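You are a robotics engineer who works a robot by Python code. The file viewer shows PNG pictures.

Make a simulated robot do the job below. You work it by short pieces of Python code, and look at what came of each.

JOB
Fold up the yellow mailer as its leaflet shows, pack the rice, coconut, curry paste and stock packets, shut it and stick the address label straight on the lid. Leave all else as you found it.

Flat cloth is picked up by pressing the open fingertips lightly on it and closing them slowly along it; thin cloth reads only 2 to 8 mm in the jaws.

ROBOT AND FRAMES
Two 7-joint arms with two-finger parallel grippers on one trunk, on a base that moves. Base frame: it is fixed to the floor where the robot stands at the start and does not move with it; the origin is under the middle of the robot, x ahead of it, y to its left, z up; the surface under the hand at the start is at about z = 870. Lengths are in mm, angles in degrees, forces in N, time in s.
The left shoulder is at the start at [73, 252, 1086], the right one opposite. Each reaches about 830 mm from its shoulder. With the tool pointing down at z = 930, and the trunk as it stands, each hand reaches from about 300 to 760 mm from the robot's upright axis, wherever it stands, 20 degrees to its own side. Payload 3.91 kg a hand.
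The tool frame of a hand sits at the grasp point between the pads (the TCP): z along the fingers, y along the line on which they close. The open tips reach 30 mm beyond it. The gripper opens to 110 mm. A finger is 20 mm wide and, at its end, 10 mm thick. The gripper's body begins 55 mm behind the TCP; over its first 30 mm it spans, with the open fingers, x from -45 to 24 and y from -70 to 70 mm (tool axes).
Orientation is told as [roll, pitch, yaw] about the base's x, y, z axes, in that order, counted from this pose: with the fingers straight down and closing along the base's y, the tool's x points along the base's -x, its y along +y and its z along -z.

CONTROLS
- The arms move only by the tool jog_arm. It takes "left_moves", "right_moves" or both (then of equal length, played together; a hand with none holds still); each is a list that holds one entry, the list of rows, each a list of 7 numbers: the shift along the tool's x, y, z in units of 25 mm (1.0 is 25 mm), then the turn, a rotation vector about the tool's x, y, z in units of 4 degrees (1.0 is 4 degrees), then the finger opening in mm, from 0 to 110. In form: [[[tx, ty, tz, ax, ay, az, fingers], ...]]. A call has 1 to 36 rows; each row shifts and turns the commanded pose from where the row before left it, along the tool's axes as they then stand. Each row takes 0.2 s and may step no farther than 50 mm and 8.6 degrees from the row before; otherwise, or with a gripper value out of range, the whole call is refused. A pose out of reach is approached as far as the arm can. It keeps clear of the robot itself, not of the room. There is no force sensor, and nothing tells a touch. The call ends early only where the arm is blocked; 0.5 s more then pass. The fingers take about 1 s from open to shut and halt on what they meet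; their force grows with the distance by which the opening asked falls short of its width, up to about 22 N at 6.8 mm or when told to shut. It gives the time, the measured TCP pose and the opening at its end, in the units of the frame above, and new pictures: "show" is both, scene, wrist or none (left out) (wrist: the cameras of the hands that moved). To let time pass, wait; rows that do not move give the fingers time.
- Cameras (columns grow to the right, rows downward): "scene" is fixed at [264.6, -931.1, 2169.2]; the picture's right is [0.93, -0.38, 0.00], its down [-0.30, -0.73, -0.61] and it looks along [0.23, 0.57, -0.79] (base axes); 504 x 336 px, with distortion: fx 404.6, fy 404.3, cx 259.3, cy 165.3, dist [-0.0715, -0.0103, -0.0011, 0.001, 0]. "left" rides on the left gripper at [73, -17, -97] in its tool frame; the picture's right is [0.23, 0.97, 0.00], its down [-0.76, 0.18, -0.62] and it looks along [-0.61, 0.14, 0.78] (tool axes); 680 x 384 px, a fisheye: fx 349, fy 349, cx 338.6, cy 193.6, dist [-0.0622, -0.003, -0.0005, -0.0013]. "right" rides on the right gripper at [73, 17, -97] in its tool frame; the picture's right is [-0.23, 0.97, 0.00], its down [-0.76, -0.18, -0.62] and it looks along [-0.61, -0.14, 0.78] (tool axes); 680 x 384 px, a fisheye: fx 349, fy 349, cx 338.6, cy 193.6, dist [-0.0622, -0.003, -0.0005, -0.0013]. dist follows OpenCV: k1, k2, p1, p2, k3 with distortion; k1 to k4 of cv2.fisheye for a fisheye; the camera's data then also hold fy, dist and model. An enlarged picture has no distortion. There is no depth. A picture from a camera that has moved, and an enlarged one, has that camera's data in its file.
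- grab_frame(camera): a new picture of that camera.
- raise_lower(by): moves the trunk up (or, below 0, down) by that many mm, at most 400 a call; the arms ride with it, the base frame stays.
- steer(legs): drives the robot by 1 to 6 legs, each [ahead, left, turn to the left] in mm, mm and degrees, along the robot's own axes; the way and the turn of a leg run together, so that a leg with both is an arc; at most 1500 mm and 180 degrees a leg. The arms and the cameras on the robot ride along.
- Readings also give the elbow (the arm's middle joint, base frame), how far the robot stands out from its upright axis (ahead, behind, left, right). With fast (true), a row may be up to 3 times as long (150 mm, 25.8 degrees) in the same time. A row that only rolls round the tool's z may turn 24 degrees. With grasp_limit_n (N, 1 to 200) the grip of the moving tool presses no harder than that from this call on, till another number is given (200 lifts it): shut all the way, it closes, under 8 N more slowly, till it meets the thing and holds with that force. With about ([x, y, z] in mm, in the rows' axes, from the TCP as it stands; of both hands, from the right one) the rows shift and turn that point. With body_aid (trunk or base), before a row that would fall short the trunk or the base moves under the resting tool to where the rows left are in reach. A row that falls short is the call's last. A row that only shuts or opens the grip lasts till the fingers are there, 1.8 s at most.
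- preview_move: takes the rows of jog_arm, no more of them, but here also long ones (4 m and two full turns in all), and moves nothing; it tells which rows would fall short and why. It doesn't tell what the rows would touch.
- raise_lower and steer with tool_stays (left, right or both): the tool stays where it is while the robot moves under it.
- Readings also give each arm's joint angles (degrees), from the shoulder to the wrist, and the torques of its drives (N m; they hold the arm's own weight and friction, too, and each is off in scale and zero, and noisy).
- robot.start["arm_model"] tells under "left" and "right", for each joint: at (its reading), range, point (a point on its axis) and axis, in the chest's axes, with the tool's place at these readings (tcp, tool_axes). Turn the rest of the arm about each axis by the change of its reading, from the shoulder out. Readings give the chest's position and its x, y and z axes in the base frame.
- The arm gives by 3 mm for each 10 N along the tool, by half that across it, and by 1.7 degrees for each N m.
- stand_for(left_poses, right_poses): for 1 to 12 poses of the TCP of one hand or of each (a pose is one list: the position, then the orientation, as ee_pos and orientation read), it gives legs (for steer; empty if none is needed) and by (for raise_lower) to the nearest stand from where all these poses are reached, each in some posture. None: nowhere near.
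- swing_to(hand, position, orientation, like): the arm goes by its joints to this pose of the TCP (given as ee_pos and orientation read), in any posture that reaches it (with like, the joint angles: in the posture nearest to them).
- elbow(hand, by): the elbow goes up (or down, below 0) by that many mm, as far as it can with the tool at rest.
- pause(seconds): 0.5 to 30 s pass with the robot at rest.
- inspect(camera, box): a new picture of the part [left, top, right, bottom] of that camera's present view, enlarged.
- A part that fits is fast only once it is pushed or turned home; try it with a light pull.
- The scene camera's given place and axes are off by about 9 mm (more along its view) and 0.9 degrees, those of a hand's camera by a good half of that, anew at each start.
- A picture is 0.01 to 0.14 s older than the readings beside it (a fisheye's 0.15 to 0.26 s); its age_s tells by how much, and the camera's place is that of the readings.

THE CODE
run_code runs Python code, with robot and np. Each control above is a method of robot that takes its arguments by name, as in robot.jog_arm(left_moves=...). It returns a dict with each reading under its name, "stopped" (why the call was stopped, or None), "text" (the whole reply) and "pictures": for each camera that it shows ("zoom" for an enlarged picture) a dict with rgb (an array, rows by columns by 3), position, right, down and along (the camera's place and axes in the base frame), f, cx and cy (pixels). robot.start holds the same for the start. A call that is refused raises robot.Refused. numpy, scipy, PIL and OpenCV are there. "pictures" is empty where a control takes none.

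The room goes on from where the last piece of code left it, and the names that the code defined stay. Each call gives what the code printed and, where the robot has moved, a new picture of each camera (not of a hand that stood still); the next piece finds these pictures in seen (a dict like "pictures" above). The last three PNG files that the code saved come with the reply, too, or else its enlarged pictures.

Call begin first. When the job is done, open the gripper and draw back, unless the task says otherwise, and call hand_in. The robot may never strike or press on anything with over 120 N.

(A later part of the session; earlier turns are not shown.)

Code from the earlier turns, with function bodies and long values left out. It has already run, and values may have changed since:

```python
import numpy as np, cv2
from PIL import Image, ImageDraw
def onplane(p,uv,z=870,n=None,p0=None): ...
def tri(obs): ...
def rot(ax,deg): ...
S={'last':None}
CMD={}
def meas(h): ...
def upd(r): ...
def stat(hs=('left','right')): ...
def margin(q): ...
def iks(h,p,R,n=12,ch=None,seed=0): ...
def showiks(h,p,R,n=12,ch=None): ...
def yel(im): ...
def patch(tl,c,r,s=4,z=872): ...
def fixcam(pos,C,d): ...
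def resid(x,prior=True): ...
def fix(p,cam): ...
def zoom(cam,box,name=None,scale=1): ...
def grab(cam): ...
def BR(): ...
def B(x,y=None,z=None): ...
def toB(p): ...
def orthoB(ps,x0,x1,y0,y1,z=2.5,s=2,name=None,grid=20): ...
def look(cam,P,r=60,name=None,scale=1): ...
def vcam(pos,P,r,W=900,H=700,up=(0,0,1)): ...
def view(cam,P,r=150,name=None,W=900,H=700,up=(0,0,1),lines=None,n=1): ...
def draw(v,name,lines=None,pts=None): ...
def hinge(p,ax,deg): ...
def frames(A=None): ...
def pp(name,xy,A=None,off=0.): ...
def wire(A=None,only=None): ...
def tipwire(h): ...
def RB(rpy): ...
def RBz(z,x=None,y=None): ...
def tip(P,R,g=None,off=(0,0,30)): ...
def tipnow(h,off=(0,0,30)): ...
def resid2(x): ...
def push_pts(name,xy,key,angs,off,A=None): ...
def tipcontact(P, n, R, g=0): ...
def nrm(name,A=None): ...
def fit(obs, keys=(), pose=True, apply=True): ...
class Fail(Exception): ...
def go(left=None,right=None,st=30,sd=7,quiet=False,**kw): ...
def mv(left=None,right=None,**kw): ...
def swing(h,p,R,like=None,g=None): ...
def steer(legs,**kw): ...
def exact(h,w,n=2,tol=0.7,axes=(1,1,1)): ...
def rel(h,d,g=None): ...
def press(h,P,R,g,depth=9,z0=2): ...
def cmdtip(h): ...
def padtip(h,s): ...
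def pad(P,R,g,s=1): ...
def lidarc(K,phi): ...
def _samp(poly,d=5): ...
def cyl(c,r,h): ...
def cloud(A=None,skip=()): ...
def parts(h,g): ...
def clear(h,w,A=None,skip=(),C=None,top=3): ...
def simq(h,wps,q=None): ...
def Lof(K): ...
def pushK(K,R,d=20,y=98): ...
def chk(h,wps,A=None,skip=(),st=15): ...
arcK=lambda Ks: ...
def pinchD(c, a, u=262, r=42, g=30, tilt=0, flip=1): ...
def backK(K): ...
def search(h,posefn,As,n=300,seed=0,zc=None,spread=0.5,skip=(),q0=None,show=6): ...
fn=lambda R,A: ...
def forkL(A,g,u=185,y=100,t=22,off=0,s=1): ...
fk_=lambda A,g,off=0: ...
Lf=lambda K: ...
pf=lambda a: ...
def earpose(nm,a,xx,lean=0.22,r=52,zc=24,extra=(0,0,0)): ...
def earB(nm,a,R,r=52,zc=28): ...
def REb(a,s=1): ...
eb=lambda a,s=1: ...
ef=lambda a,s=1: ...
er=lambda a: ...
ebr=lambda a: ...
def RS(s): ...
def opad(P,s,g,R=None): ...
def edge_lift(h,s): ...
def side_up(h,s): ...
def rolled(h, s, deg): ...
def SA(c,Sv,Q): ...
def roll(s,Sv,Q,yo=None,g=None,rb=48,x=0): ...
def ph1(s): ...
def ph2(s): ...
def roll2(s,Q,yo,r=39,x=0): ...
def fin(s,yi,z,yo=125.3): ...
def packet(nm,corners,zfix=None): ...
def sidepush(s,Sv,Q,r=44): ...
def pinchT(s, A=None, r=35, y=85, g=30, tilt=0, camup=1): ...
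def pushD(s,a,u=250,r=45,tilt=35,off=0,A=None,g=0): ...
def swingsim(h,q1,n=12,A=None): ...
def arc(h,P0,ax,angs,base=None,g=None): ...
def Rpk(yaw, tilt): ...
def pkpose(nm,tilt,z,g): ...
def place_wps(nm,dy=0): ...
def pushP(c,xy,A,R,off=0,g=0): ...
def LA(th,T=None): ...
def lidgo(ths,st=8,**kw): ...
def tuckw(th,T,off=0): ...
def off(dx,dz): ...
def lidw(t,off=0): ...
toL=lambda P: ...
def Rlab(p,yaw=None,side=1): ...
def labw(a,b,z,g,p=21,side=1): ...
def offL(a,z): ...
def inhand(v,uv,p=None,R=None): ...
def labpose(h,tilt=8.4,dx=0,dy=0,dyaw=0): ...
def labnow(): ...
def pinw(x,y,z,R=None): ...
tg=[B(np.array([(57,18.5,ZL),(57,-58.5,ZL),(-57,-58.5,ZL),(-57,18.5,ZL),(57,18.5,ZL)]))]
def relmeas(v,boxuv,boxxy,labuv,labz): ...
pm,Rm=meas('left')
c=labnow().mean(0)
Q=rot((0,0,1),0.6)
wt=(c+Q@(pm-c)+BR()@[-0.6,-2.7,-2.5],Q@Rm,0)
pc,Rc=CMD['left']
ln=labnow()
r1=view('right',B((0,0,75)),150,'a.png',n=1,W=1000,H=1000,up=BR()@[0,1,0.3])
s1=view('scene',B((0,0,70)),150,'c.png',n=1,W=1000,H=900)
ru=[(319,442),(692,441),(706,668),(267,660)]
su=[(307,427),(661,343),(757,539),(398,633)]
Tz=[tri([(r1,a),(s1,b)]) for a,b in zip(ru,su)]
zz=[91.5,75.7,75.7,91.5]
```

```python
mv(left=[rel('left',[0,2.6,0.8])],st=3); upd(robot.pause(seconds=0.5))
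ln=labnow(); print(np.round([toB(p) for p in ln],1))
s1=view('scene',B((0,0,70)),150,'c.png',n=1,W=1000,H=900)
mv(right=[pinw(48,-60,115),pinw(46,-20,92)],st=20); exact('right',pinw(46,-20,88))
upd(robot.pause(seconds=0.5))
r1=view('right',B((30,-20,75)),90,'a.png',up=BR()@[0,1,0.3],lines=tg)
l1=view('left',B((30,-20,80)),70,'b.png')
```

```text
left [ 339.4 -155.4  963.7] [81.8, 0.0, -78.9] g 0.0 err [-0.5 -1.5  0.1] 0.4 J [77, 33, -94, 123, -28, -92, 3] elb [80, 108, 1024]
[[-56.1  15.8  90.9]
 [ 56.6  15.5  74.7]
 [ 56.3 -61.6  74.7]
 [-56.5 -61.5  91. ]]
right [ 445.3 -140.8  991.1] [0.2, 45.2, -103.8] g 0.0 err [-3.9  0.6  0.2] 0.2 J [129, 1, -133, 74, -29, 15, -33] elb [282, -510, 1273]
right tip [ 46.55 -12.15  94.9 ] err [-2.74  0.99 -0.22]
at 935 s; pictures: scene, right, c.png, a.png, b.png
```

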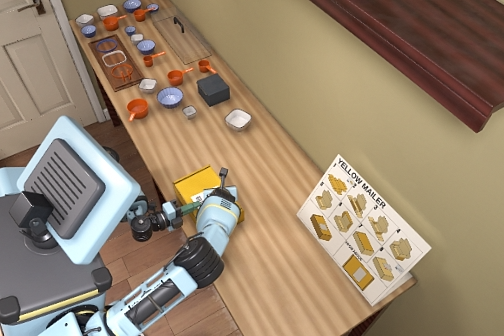

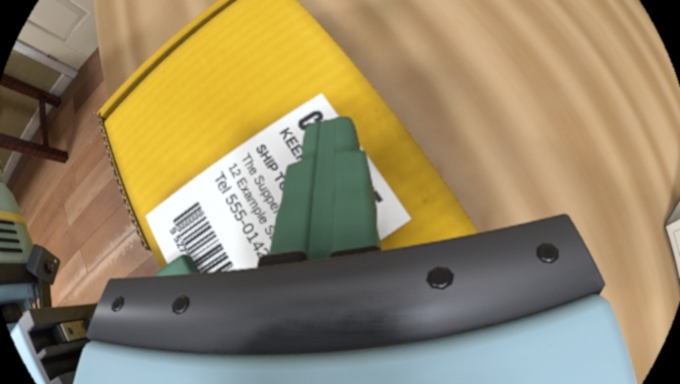

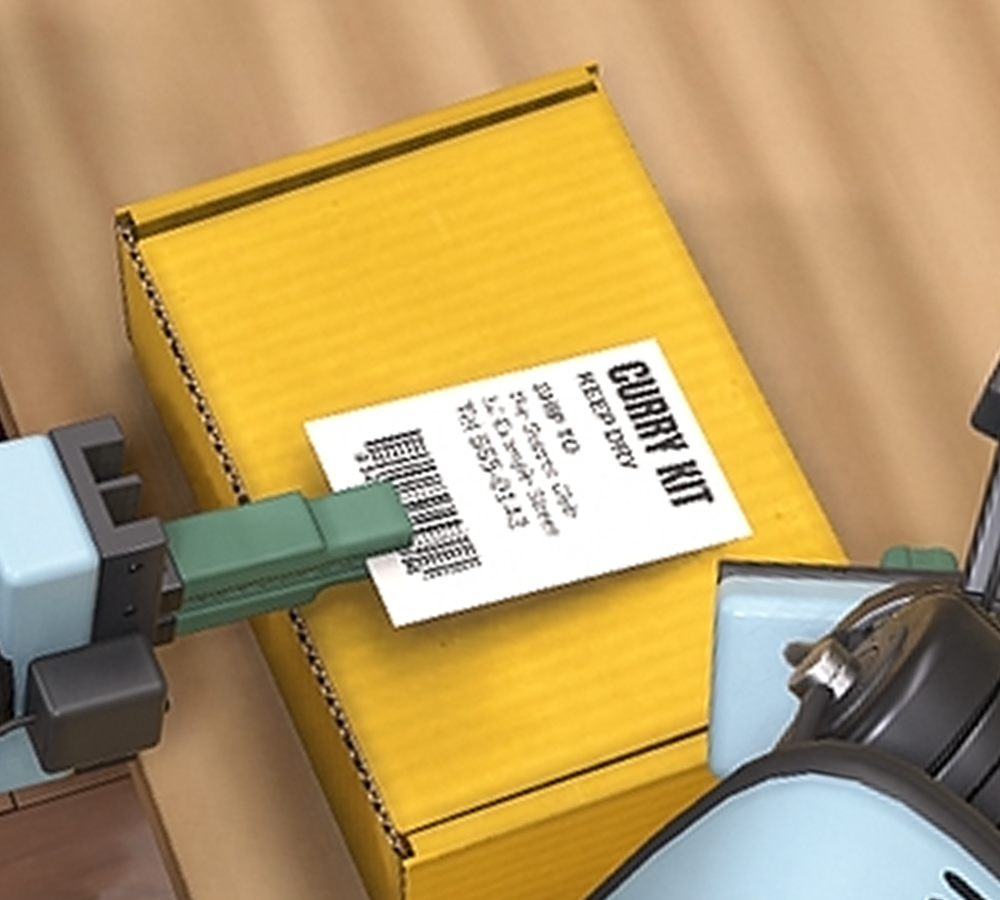

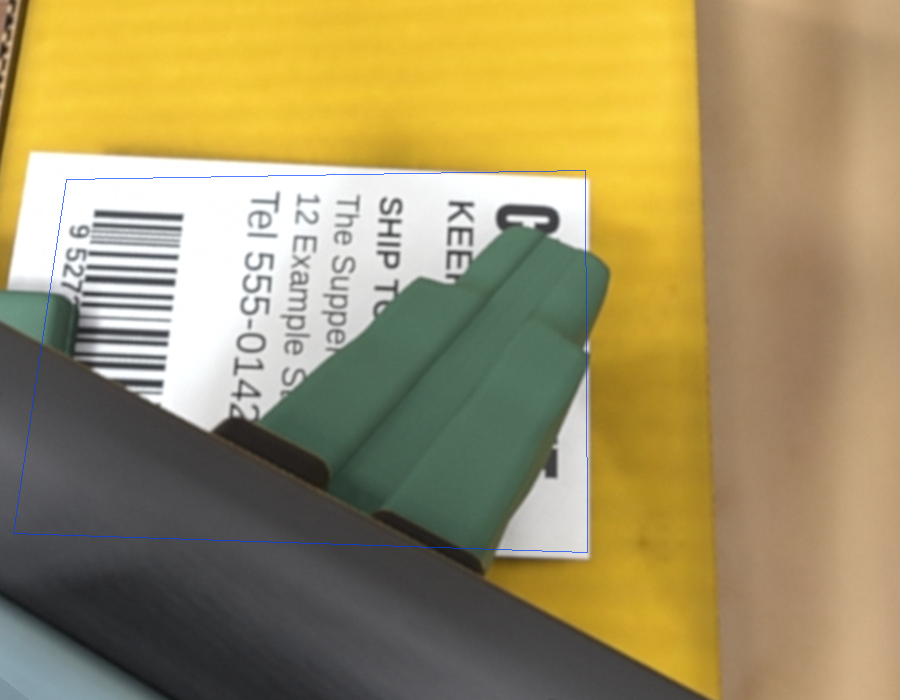

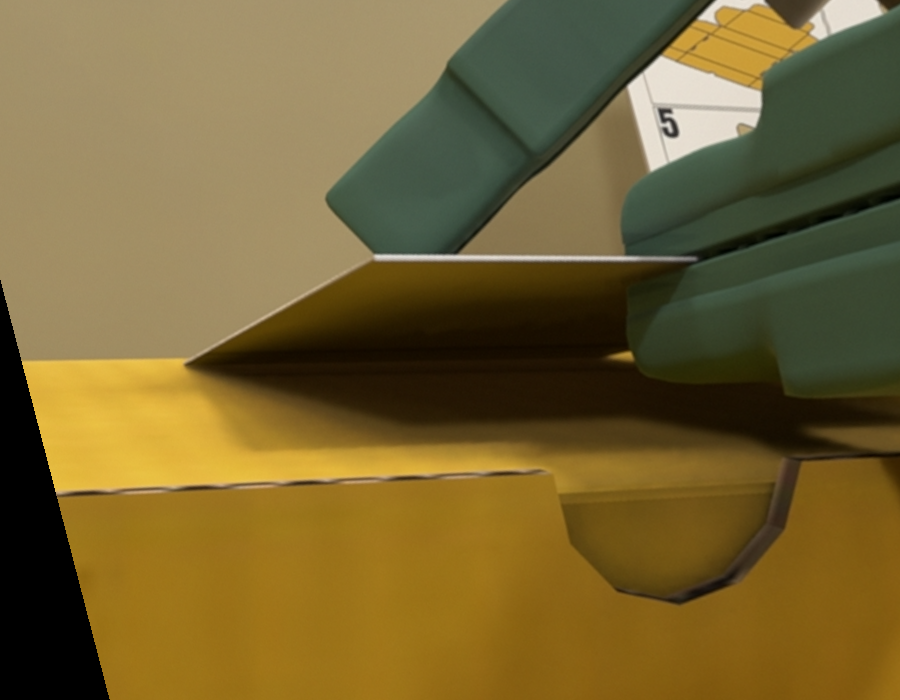

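```python
mv(left=[rel('left',[1.2,1.5,-0.9])],st=3); upd(robot.pause(seconds=0.5))
ln=labnow(); print(np.round([toB(p) for p in ln],1))
mv(right=[rel('right',[3.5,-1,-6])],st=3); print(tipnow('right',(-10,0,30)))
z=tipnow('right',(-10,0,30))[2]; mv(right=[rel('right',[0,0,75.3-z])],st=2.5); upd(robot.pause(seconds=0.5)); print(tipnow('right',(-10,0,30))); stat()
r1=view('right',B((30,-20,75)),90,'a.png',up=BR()@[0,1,0.3],lines=tg)
l1=view('left',B((30,-20,80)),70,'b.png')
```

```text
left [ 340.1 -152.5  963.6] [81.8, 0.0, -78.9] g 0.0 err [-0.7 -0.3  0.9] 0.4 J [78, 33, -95, 123, -28, -92, 4] elb [82, 107, 1026]
[[-54.7  18.5  91. ]
 [ 58.   18.3  74.8]
 [ 57.7 -58.8  74.8]
 [-55.2 -58.8  91.1]]
right [ 452.1 -141.3  980. ] [0.1, 45.3, -103.8] g 0.0 err [-1.3  1.   0.2] 0.1 J [127, 1, -132, 72, -30, 15, -34] elb [287, -510, 1260]
[ 48.85 -20.47  81.09]
right [ 451.8 -142.2  976. ] [0.3, 45.4, -103.8] g 0.0 err [-1.6  0.1  2. ] 0.3 J [126, 1, -132, 72, -30, 15, -34] elb [288, -510, 1259]
[ 48.31 -21.34  76.97]
left [ 340.2 -152.3  963.6] [81.8, 0.0, -78.8] g 0.0 err [-0.6 -0.1  0.9] 0.3 J [78, 33, -95, 123, -28, -92, 4] elb [82, 107, 1026]
right [ 451.7 -142.4  975.8] [0.1, 45.6, -103.8] g 0.0 err [-1.7 -0.1  1.8] 0.3 J [126, 1, -132, 72, -30, 15, -34] elb [290, -511, 1257]
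at 938 s; pictures: scene, right, a.png, b.png
```

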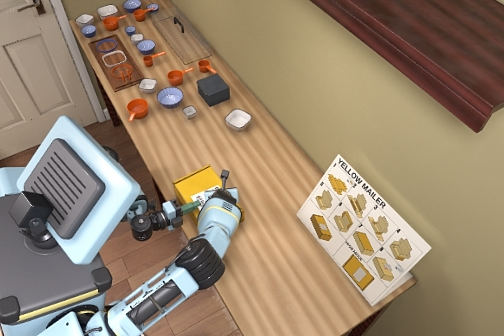

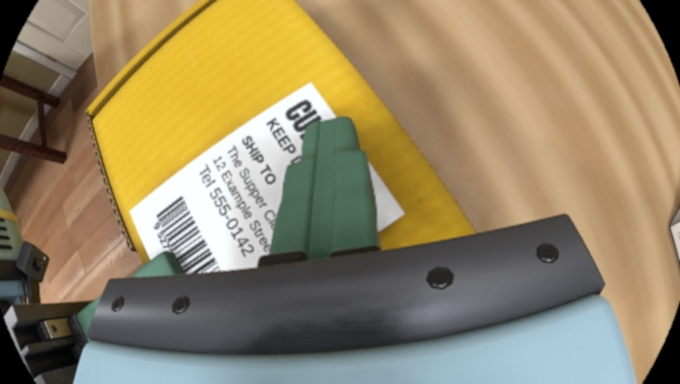

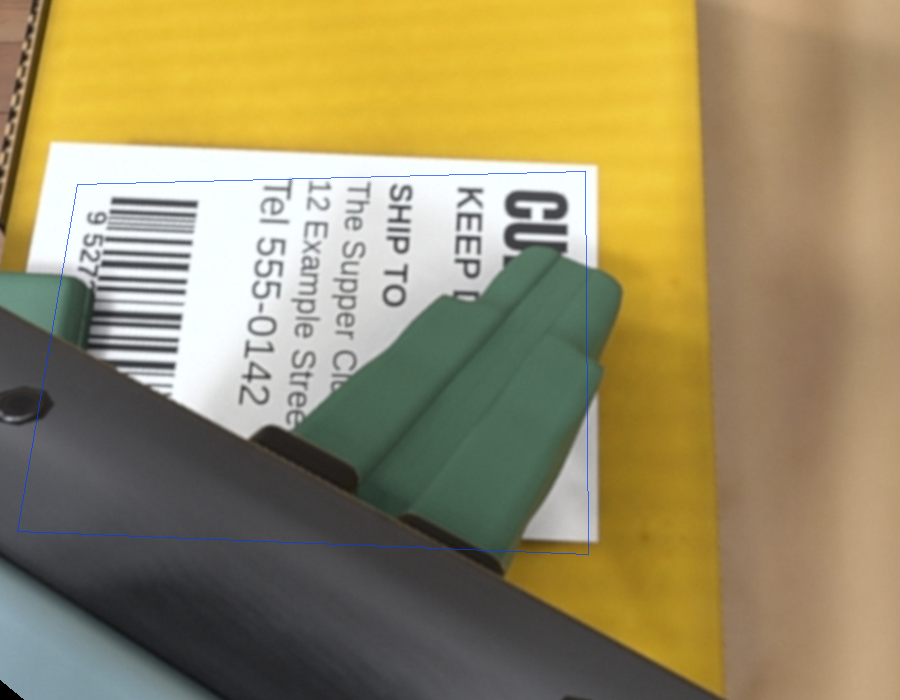

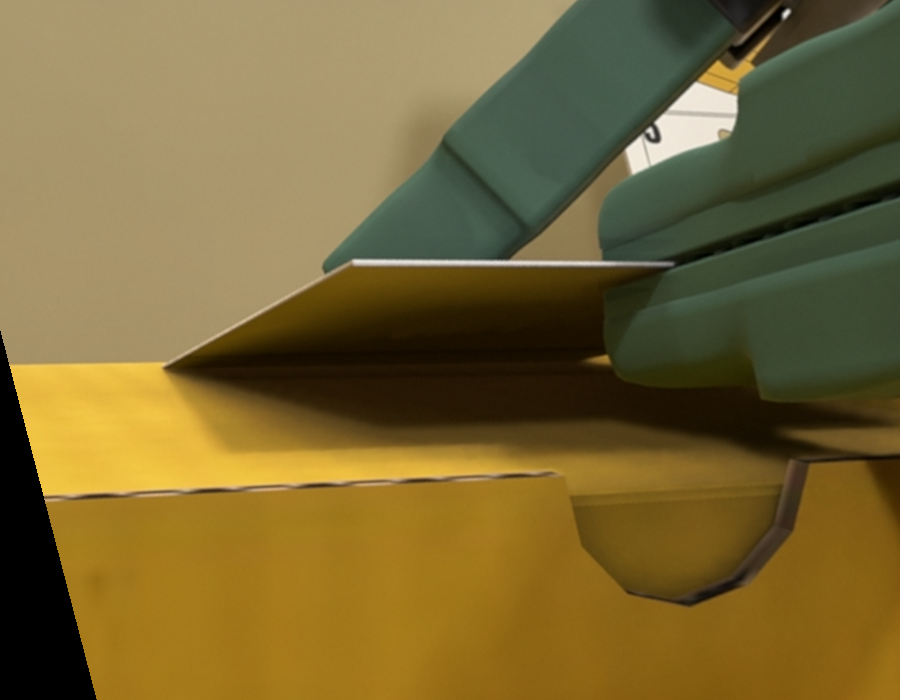

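```python
mv(right=[rel('right',[0,0,-3])],st=2); upd(robot.pause(seconds=0.5)); print(tipnow('right',(-10,0,30))); stat(); print(S['last']['right_joint torques'])
r1=view('right',B((30,-20,75)),90,'a.png',up=BR()@[0,1,0.3],lines=tg)
l1=view('left',B((30,-20,80)),70,'b.png')
```

```text
right [ 451.4 -142.2  975.7] [0.2, 45.7, -103.8] g 0.0 err [-2.   0.1  4.7] 0.4 J [126, 1, -132, 72, -30, 14, -34] elb [288, -509, 1256]
[ 48.09 -21.    76.82]
left [ 340.1 -152.4  963.4] [81.8, 0.0, -78.8] g 0.0 err [-0.7 -0.2  0.7] 0.3 J [78, 33, -95, 123, -28, -92, 4] elb [82, 107, 1026]
right [ 451.4 -142.2  975.6] [0.1, 45.8, -103.8] g 0.0 err [-2.   0.1  4.6] 0.5 J [126, 1, -132, 72, -30, 14, -34] elb [288, -509, 1256]
[17.19, 1.29, 3.19, -1.32, -0.25, 0.4, 0.01]
at 940 s; pictures: scene, a.png, b.png
```

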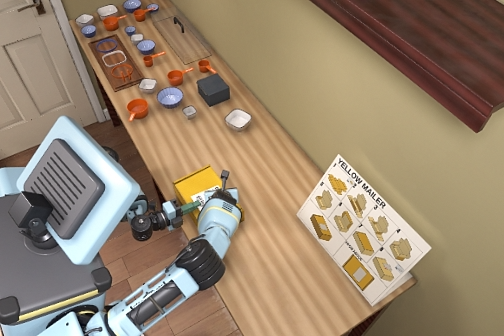

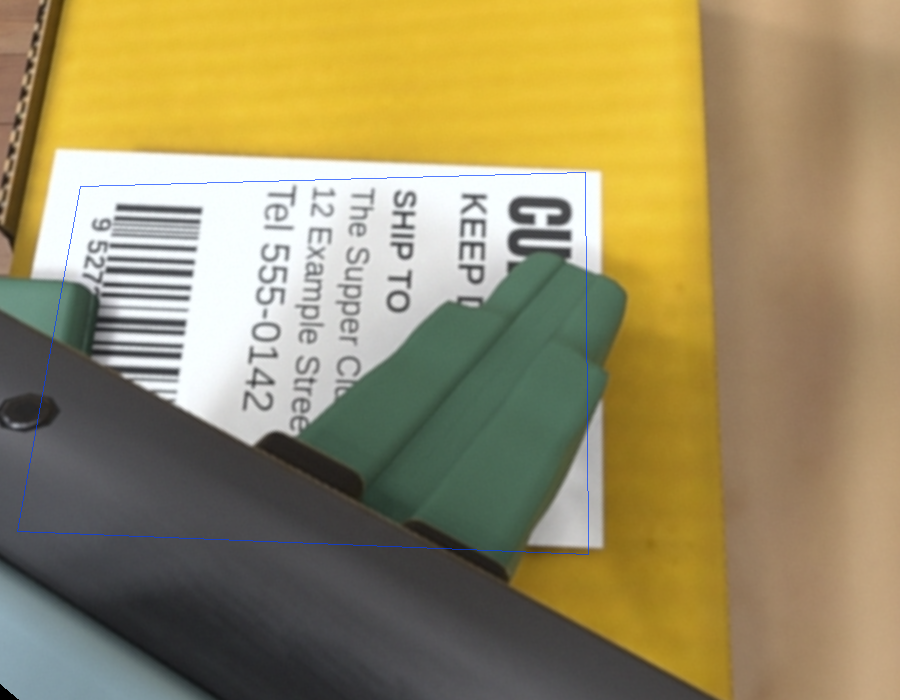

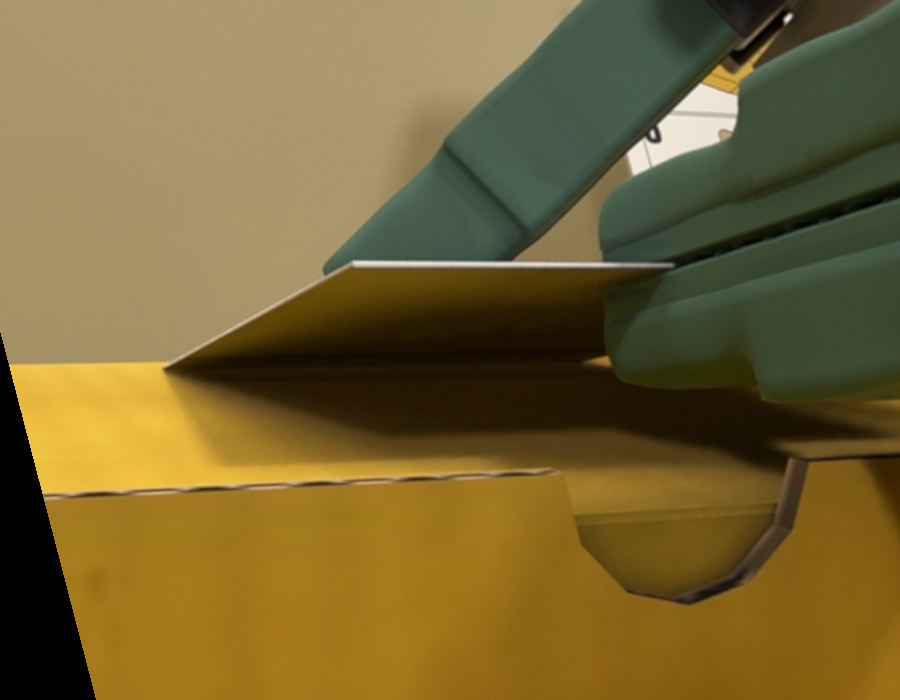

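```python
go(left=[(None,None,3.5),(None,None,6),(None,None,6)])
upd(robot.pause(seconds=0.5))
l0=view('left',B((30,-20,80)),70,'c.png')
p0,R0_=CMD['left']
mv(left=[(p0-R0_[:,2]*d,R0_,6) for d in (4,8,12,16,20,24)],st=4)
upd(robot.pause(seconds=1))
r1=view('right',B((10,-20,75)),100,'a.png',up=BR()@[0,1,0.3],lines=tg)
l1=view('left',B((0,-20,80)),70,'b.png'); stat()
```

```text
left [ 339.7 -152.5  963.4] [81.9, 0.0, -78.7] g 7.0 err [-1.1 -0.3  0.7] 0.3 J [78, 33, -95, 123, -28, -92, 4] elb [80, 108, 1024]
left [ 317.6 -156.9  965.5] [81.9, 0.0, -78.7] g 6.6 err [ 0.1  0.  -0.7] 0.3 J [76, 34, -95, 127, -30, -95, 2] elb [78, 109, 1018]
left [ 317.6 -157.1  965.4] [81.9, 0.0, -78.7] g 6.6 err [ 0.1 -0.2 -0.8] 0.3 J [76, 34, -95, 127, -30, -95, 2] elb [78, 109, 1018]
right [ 451.  -142.6  972.9] [0.3, 45.6, -103.9] g 0.0 err [-2.4 -0.3  1.9] 0.4 J [126, 1, -132, 72, -30, 14, -34] elb [288, -509, 1256]
at 944 s; pictures: scene, left, c.png, a.png, b.png
```

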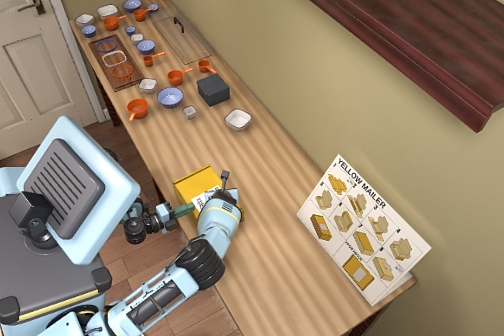

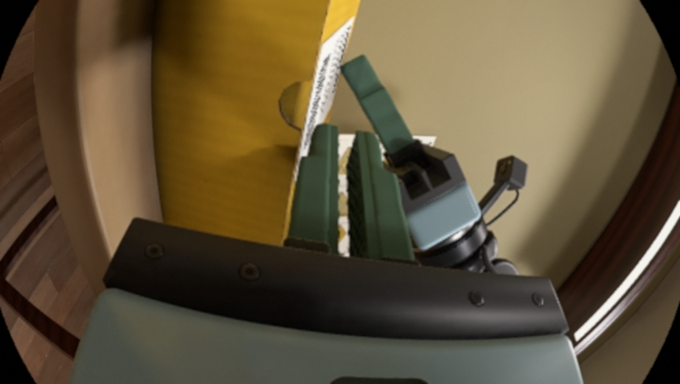

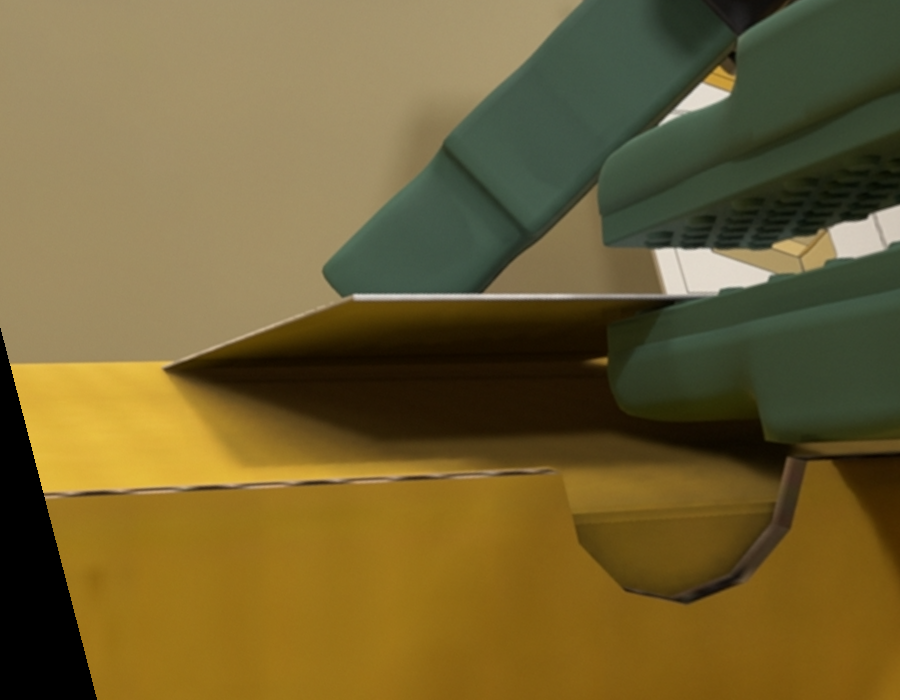

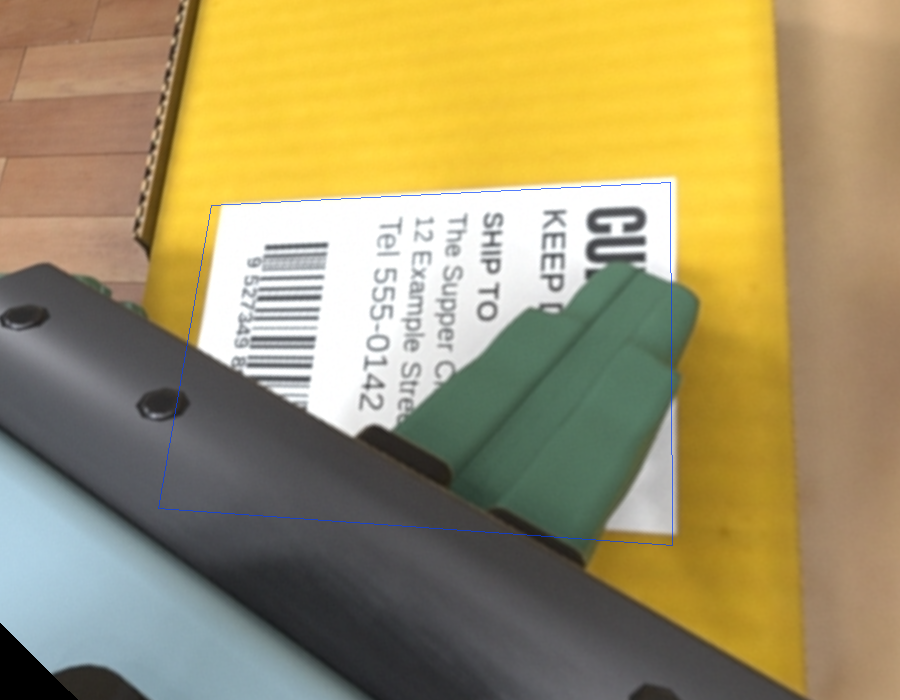

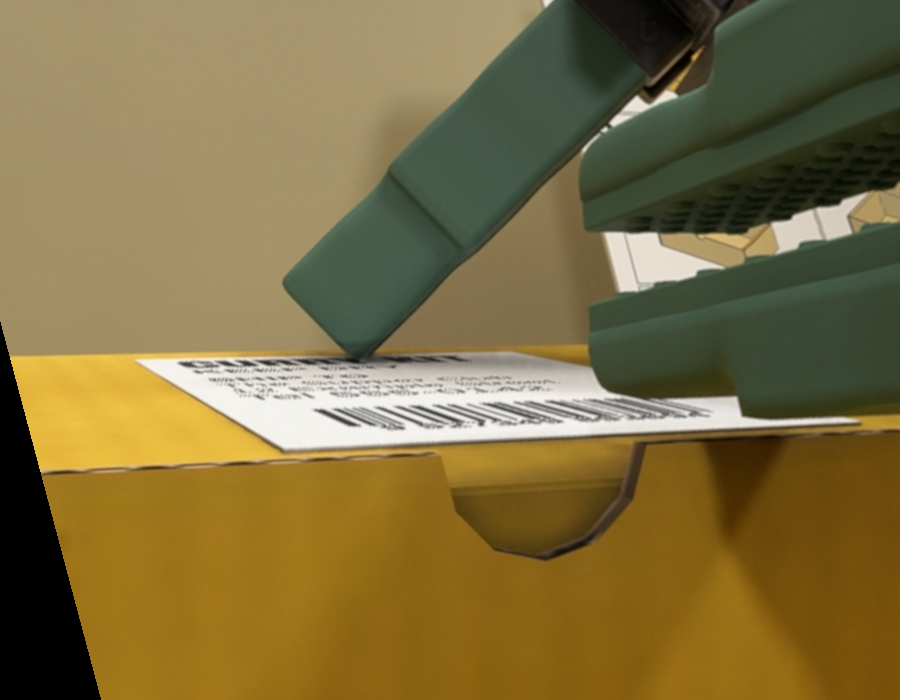

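```python
mv(right=[rel('right',[0,0,-3.5])],st=2); upd(robot.pause(seconds=1)); stat(['right'])
mv(left=[rel('left',[-6,0,25],20),tip((-60,130,140),CMD['left'][1],20)],st=20)
def zlid(x): return 74.6-(78-x)*0.033
def dab(x,y,depth=5.0):
    mv(right=[rel('right',[0,0,7])],st=4,quiet=True)
    p,R=CMD['right']; w=pinw(x,y,zlid(x)+7); mv(right=[(np.r_[p[:2],w[0][2]+2],R,0),w],st=20,quiet=True)
    z=tipnow('right',(-10,0,30))[2]
    mv(right=[rel('right',[0,0,zlid(x)-depth-z])],st=3,quiet=True); upd(robot.pause(seconds=1))
    print((x,y),np.round(tipnow('right',(-10,0,30)),1),'over',round(meas('right')[0][2]-CMD['right'][0][2],1))
for x,y in ((0,-20),(42,6),(42,-46)): dab(x,y)
l1=view('left',B((0,-20,75)),130,'b.png')
r1=view('right',B((0,-20,75)),120,'a.png',up=BR()@[0,1,0.3],lines=tg)
```

```text
right [ 451.  -142.7  972.7] [0.1, 45.6, -103.8] g 0.0 err [-2.4 -0.4  5.2] 0.3 J [126, 1, -132, 72, -30, 14, -34] elb [287, -510, 1257]
right [ 450.9 -142.7  972.6] [0.5, 45.8, -103.8] g 0.0 err [-2.5 -0.4  5.1] 0.7 J [126, 1, -132, 72, -30, 14, -34] elb [287, -510, 1257]
left [ 290.8   -9.3 1015.7] [82.0, 0.0, -78.7] g 19.7 err [ 0.4 -2.4  0.7] 0.4 J [82, 65, -93, 139, -24, -76, 8] elb [-36, 218, 1106]
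(0, -20) [ -1.7 -17.9  72.4] over 4.6
(42, 6) [41.   8.4 73.7] over 6.5
(42, -46) [ 40.4 -44.8  74.2] over 7.2
at 961 s; pictures: scene, right, left, b.png, a.png
```

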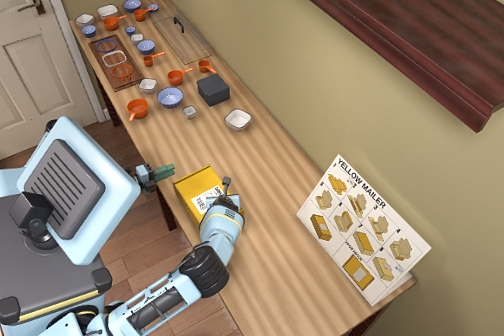

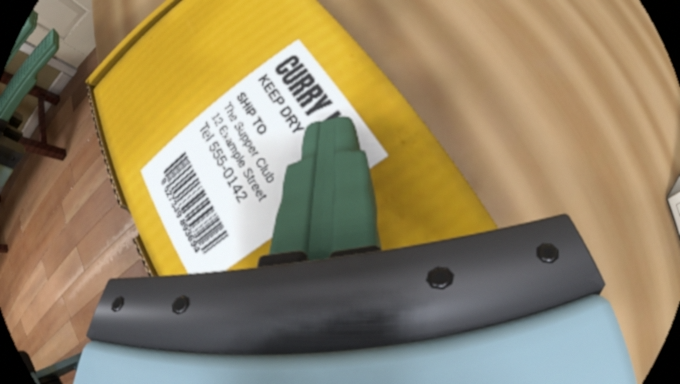

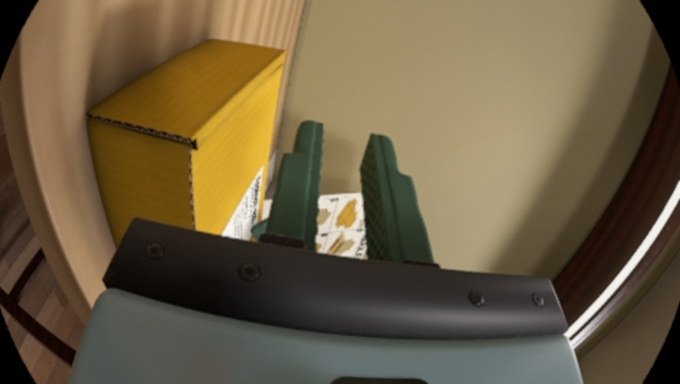

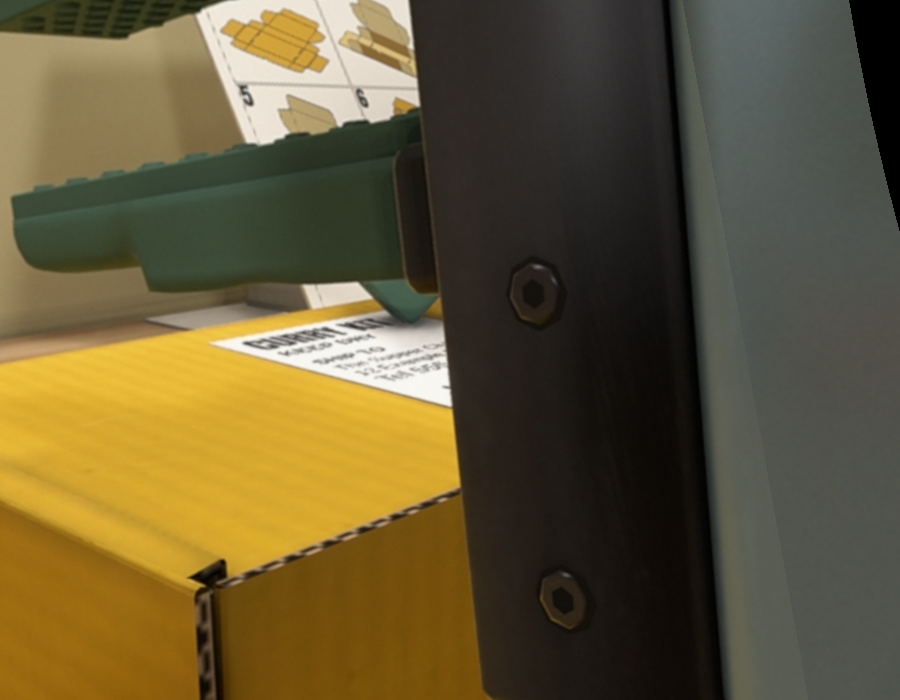

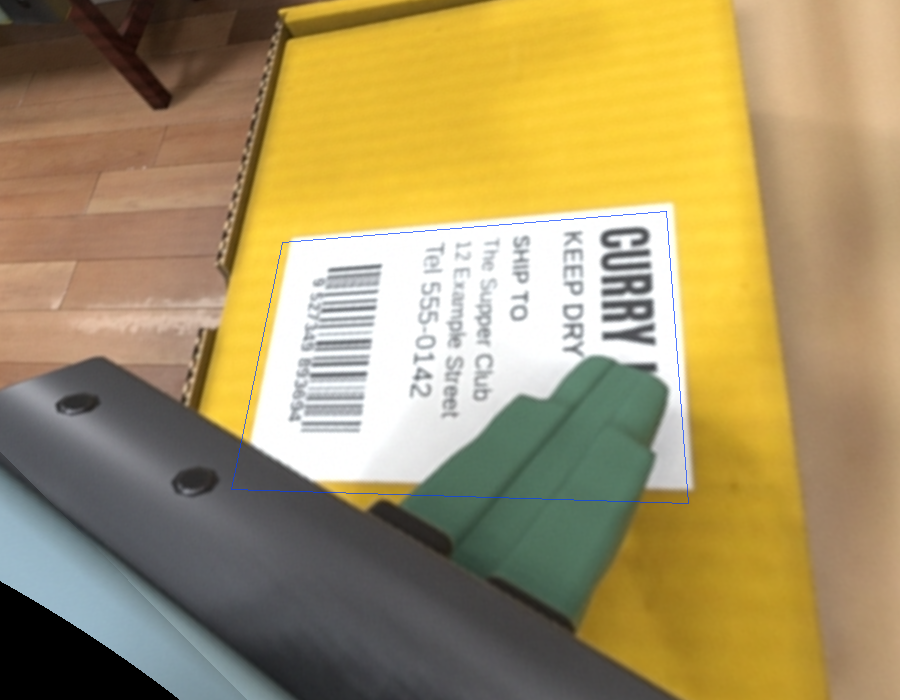

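```python
for x,y in ((0,-47),(-43,-46),(-44,-20),(-43,6),(0,7),(21,-20),(-21,-20),(0,-20)): dab(x,y,4.5)
upd(robot.pause(seconds=1.5))
mv(right=[rel('right',[0,0,9])],st=3); mv(right=[pinw(10,-50,120),pinw(60,-160,170)],st=20)
upd(robot.pause(seconds=1))
r1=view('right',B((0,0,75)),150,'a.png',n=1,W=1000,H=1000,up=BR()@[0,1,0.3])
s1=view('scene',B((0,0,70)),150,'c.png',n=1,W=1000,H=900)
```

```text
(0, -47) [ -2.5 -46.6  73.3] over 4.4
(-43, -46) [-44.3 -45.   72.2] over 4.3
(-44, -20) [-43.2 -17.4  71.5] over 6.8
(-43, 6) [-44.4   8.4  71.6] over 5.5
(0, 7) [-0.6  8.9 72.5] over 5.3
(21, -20) [ 18.7 -20.5  73.1] over 6.5
(-21, -20) [-22.4 -19.4  71.2] over 3.6
(0, -20) [ -2.3 -19.6  72.4] over 4.9
right [ 401.3 -150.7  976.8] [0.1, 45.3, -103.8] g 0.0 err [-2.8 -0.4  1.5] 0.1 J [134, 0, -138, 86, -30, 4, -27] elb [278, -510, 1297]
right [ 487.  -276.3 1070.4] [0.1, 45.3, -103.8] g 0.0 err [-3.2 -0.3  1.5] 0.1 J [138, 23, -130, 84, -30, 26, -41] elb [279, -636, 1309]
at 999 s; pictures: scene, right, a.png, c.png
```

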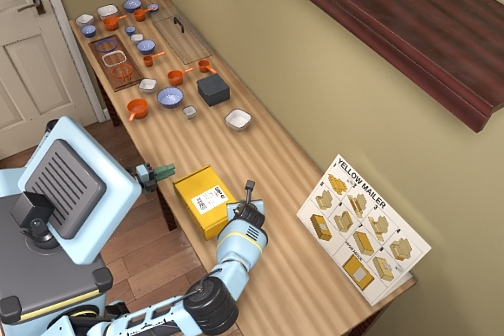

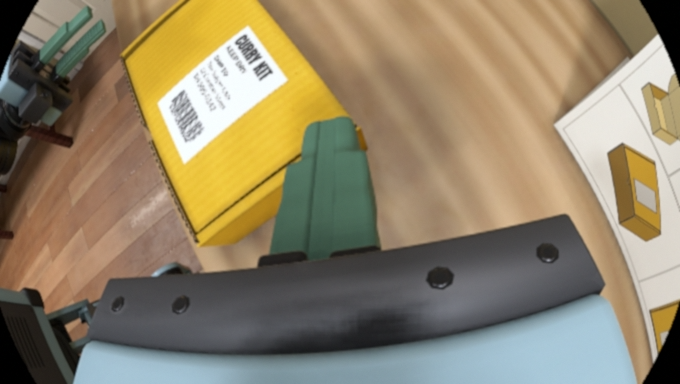

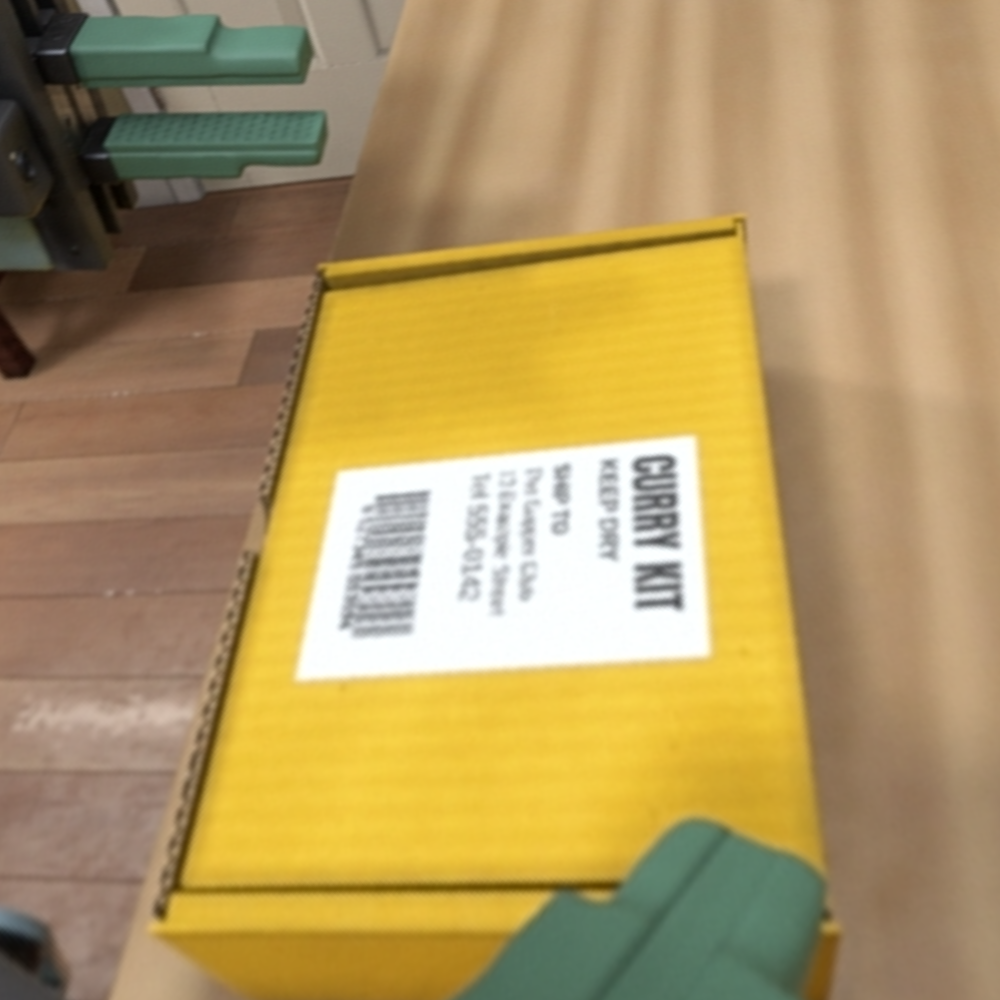

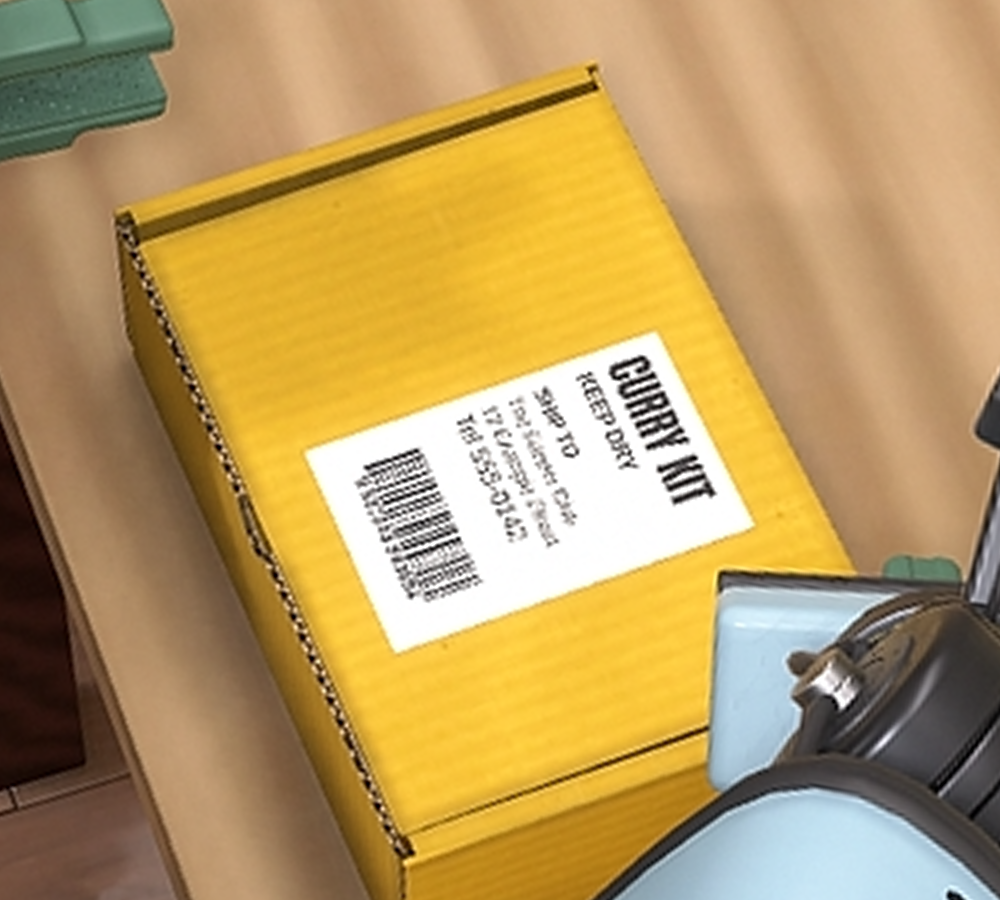

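```python
zz=[71.5,74.5,74.5,71.5]
relmeas(r1,[(317,264),(746,216),(151,930),(840,928)],[(-80.5,124.5),(80.5,124.5),(-80.5,-124.5),(80.5,-124.5)],[(338,470),(696,435),(711,656),(296,680)],zz)
relmeas(s1,[(115,215),(596,63),(404,862)],[(-80.5,124.5),(80.5,124.5),(-80.5,-124.5)],[(304,451),(656,331),(754,526),(396,653)],zz)
mv(right=[tip((-20,-290,200),RBz((0.1,1,-0.1),x=(0,0,1)),100)],left=[tip((-30,190,230),CMD['left'][1],100)])
upd(robot.pause(seconds=30))
r2=view('right',B((0,-20,55)),160,'a.png')
s2=view('scene',B((0,0,70)),170,'b.png',W=1000,H=900)
s3=view('scene',(480,450,890),420,'c.png',n=2,W=1100,H=900)
```

```text
box res [[-1.0, 1.1], [0.4, -1.4], [0.5, -0.2], [0.1, 0.5]] rot 0.13 scale 1.004
label [[-57.2, 21.6], [57.8, 21.0], [57.6, -55.7], [-57.1, -55.5]] centre [  0.3 -17.2] yaw long -0.19 short -0.06
box res [[-0.6, -0.3], [0.6, -0.0], [0.0, 0.4]] rot 0.06 scale 1.01
label [[-56.7, 21.5], [58.5, 21.2], [58.1, -55.6], [-56.7, -55.8]] centre [  0.8 -17.2] yaw long -0.03 short -0.14
left [ 307.1   57.8 1104.6] [81.9, 0.1, -78.7] g 99.7 err [-1.1  0.  -0.4] 0.3 J [93, 78, -84, 139, -5, -61, 1] elb [-98, 237, 1164]
right [ 441.5 -435.7 1076. ] [-1.2, 84.1, -85.5] g 99.9 err [-1.8 -0.8  2.3] 0.3 J [98, 57, -88, 88, -7, 53, -97] elb [218, -806, 1145]
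at 1032 s; pictures: scene, right, left, a.png, b.png, c.png
```

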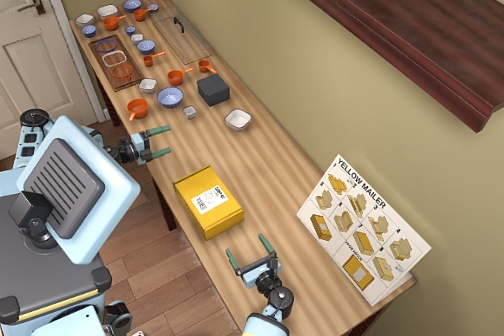

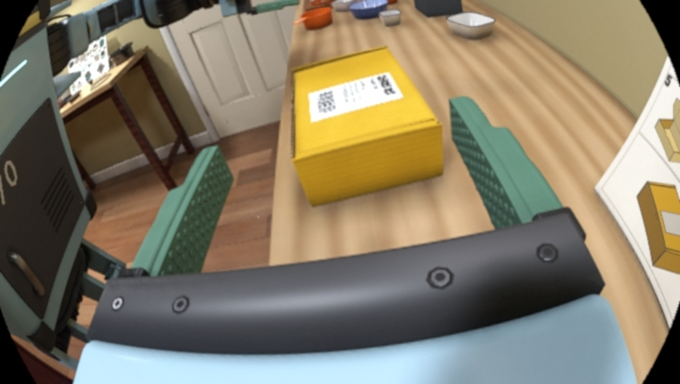

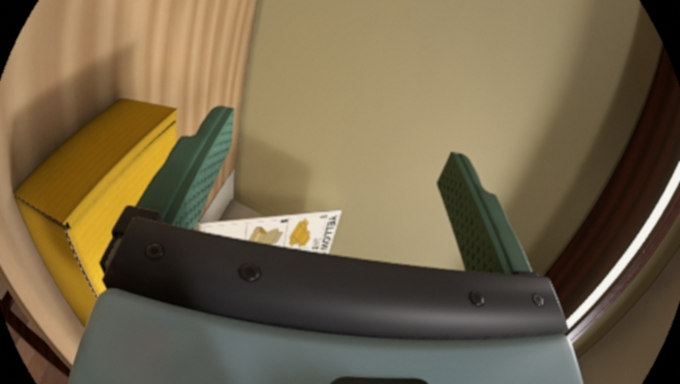

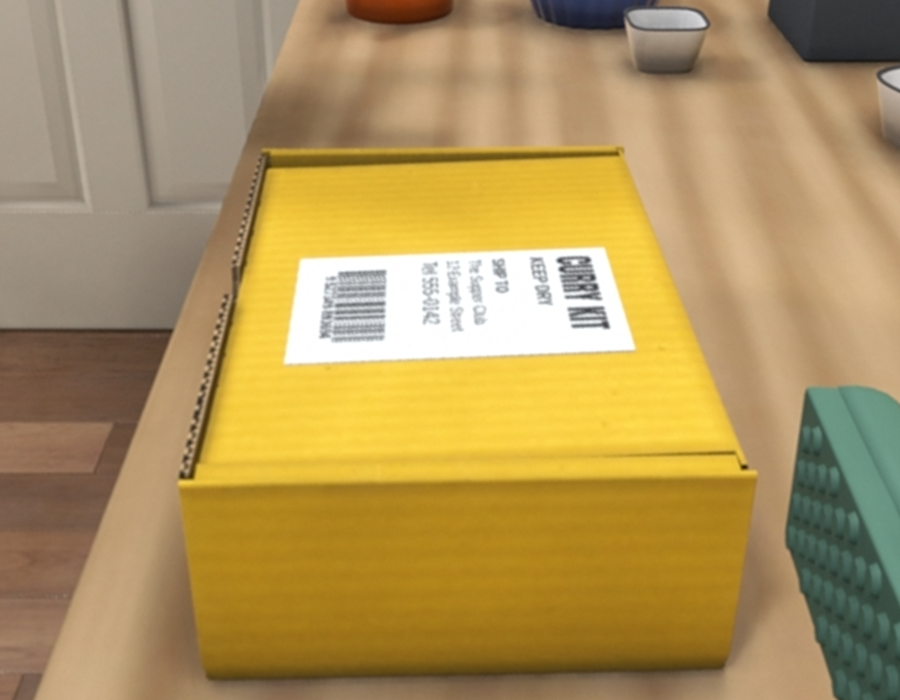

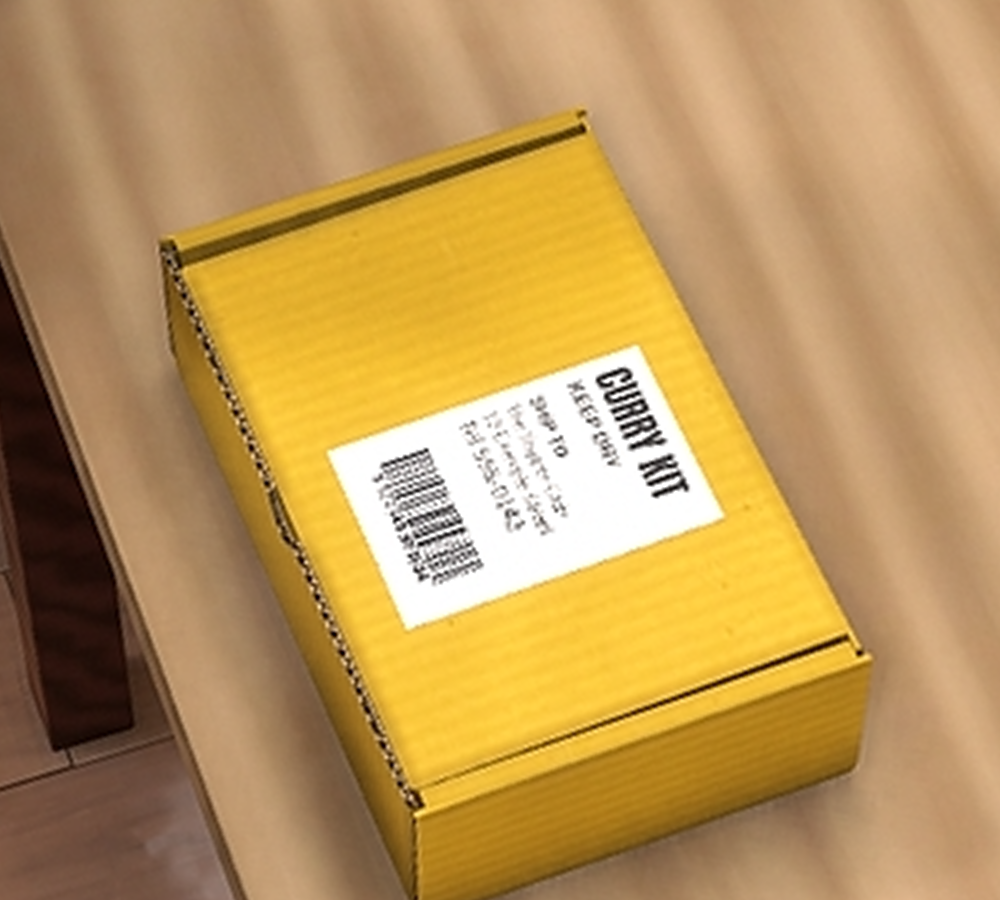

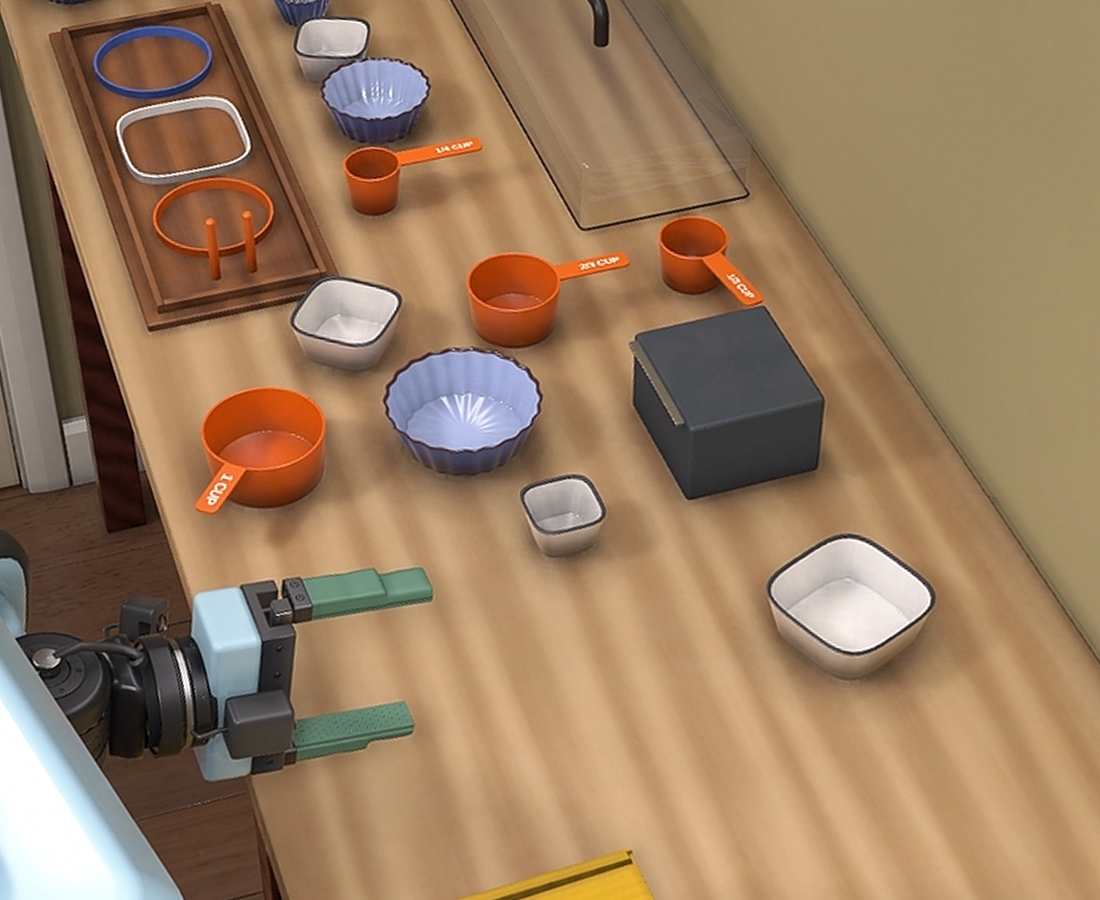

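```python
a=robot.start['pictures']['scene']['rgb']; b=grab('scene')['rgb']
up=lambda x:cv2.resize(x,None,fx=2,fy=2,interpolation=cv2.INTER_CUBIC)
Image.fromarray(np.vstack([up(a),up(b)])).save('a.png')
d=np.abs(a.astype(int)-b.astype(int)).max(2); Image.fromarray(up(np.clip(d*3,0,255).astype(np.uint8))).save('b.png')
```

```text
at 1032 s; pictures: a.png, b.png
```

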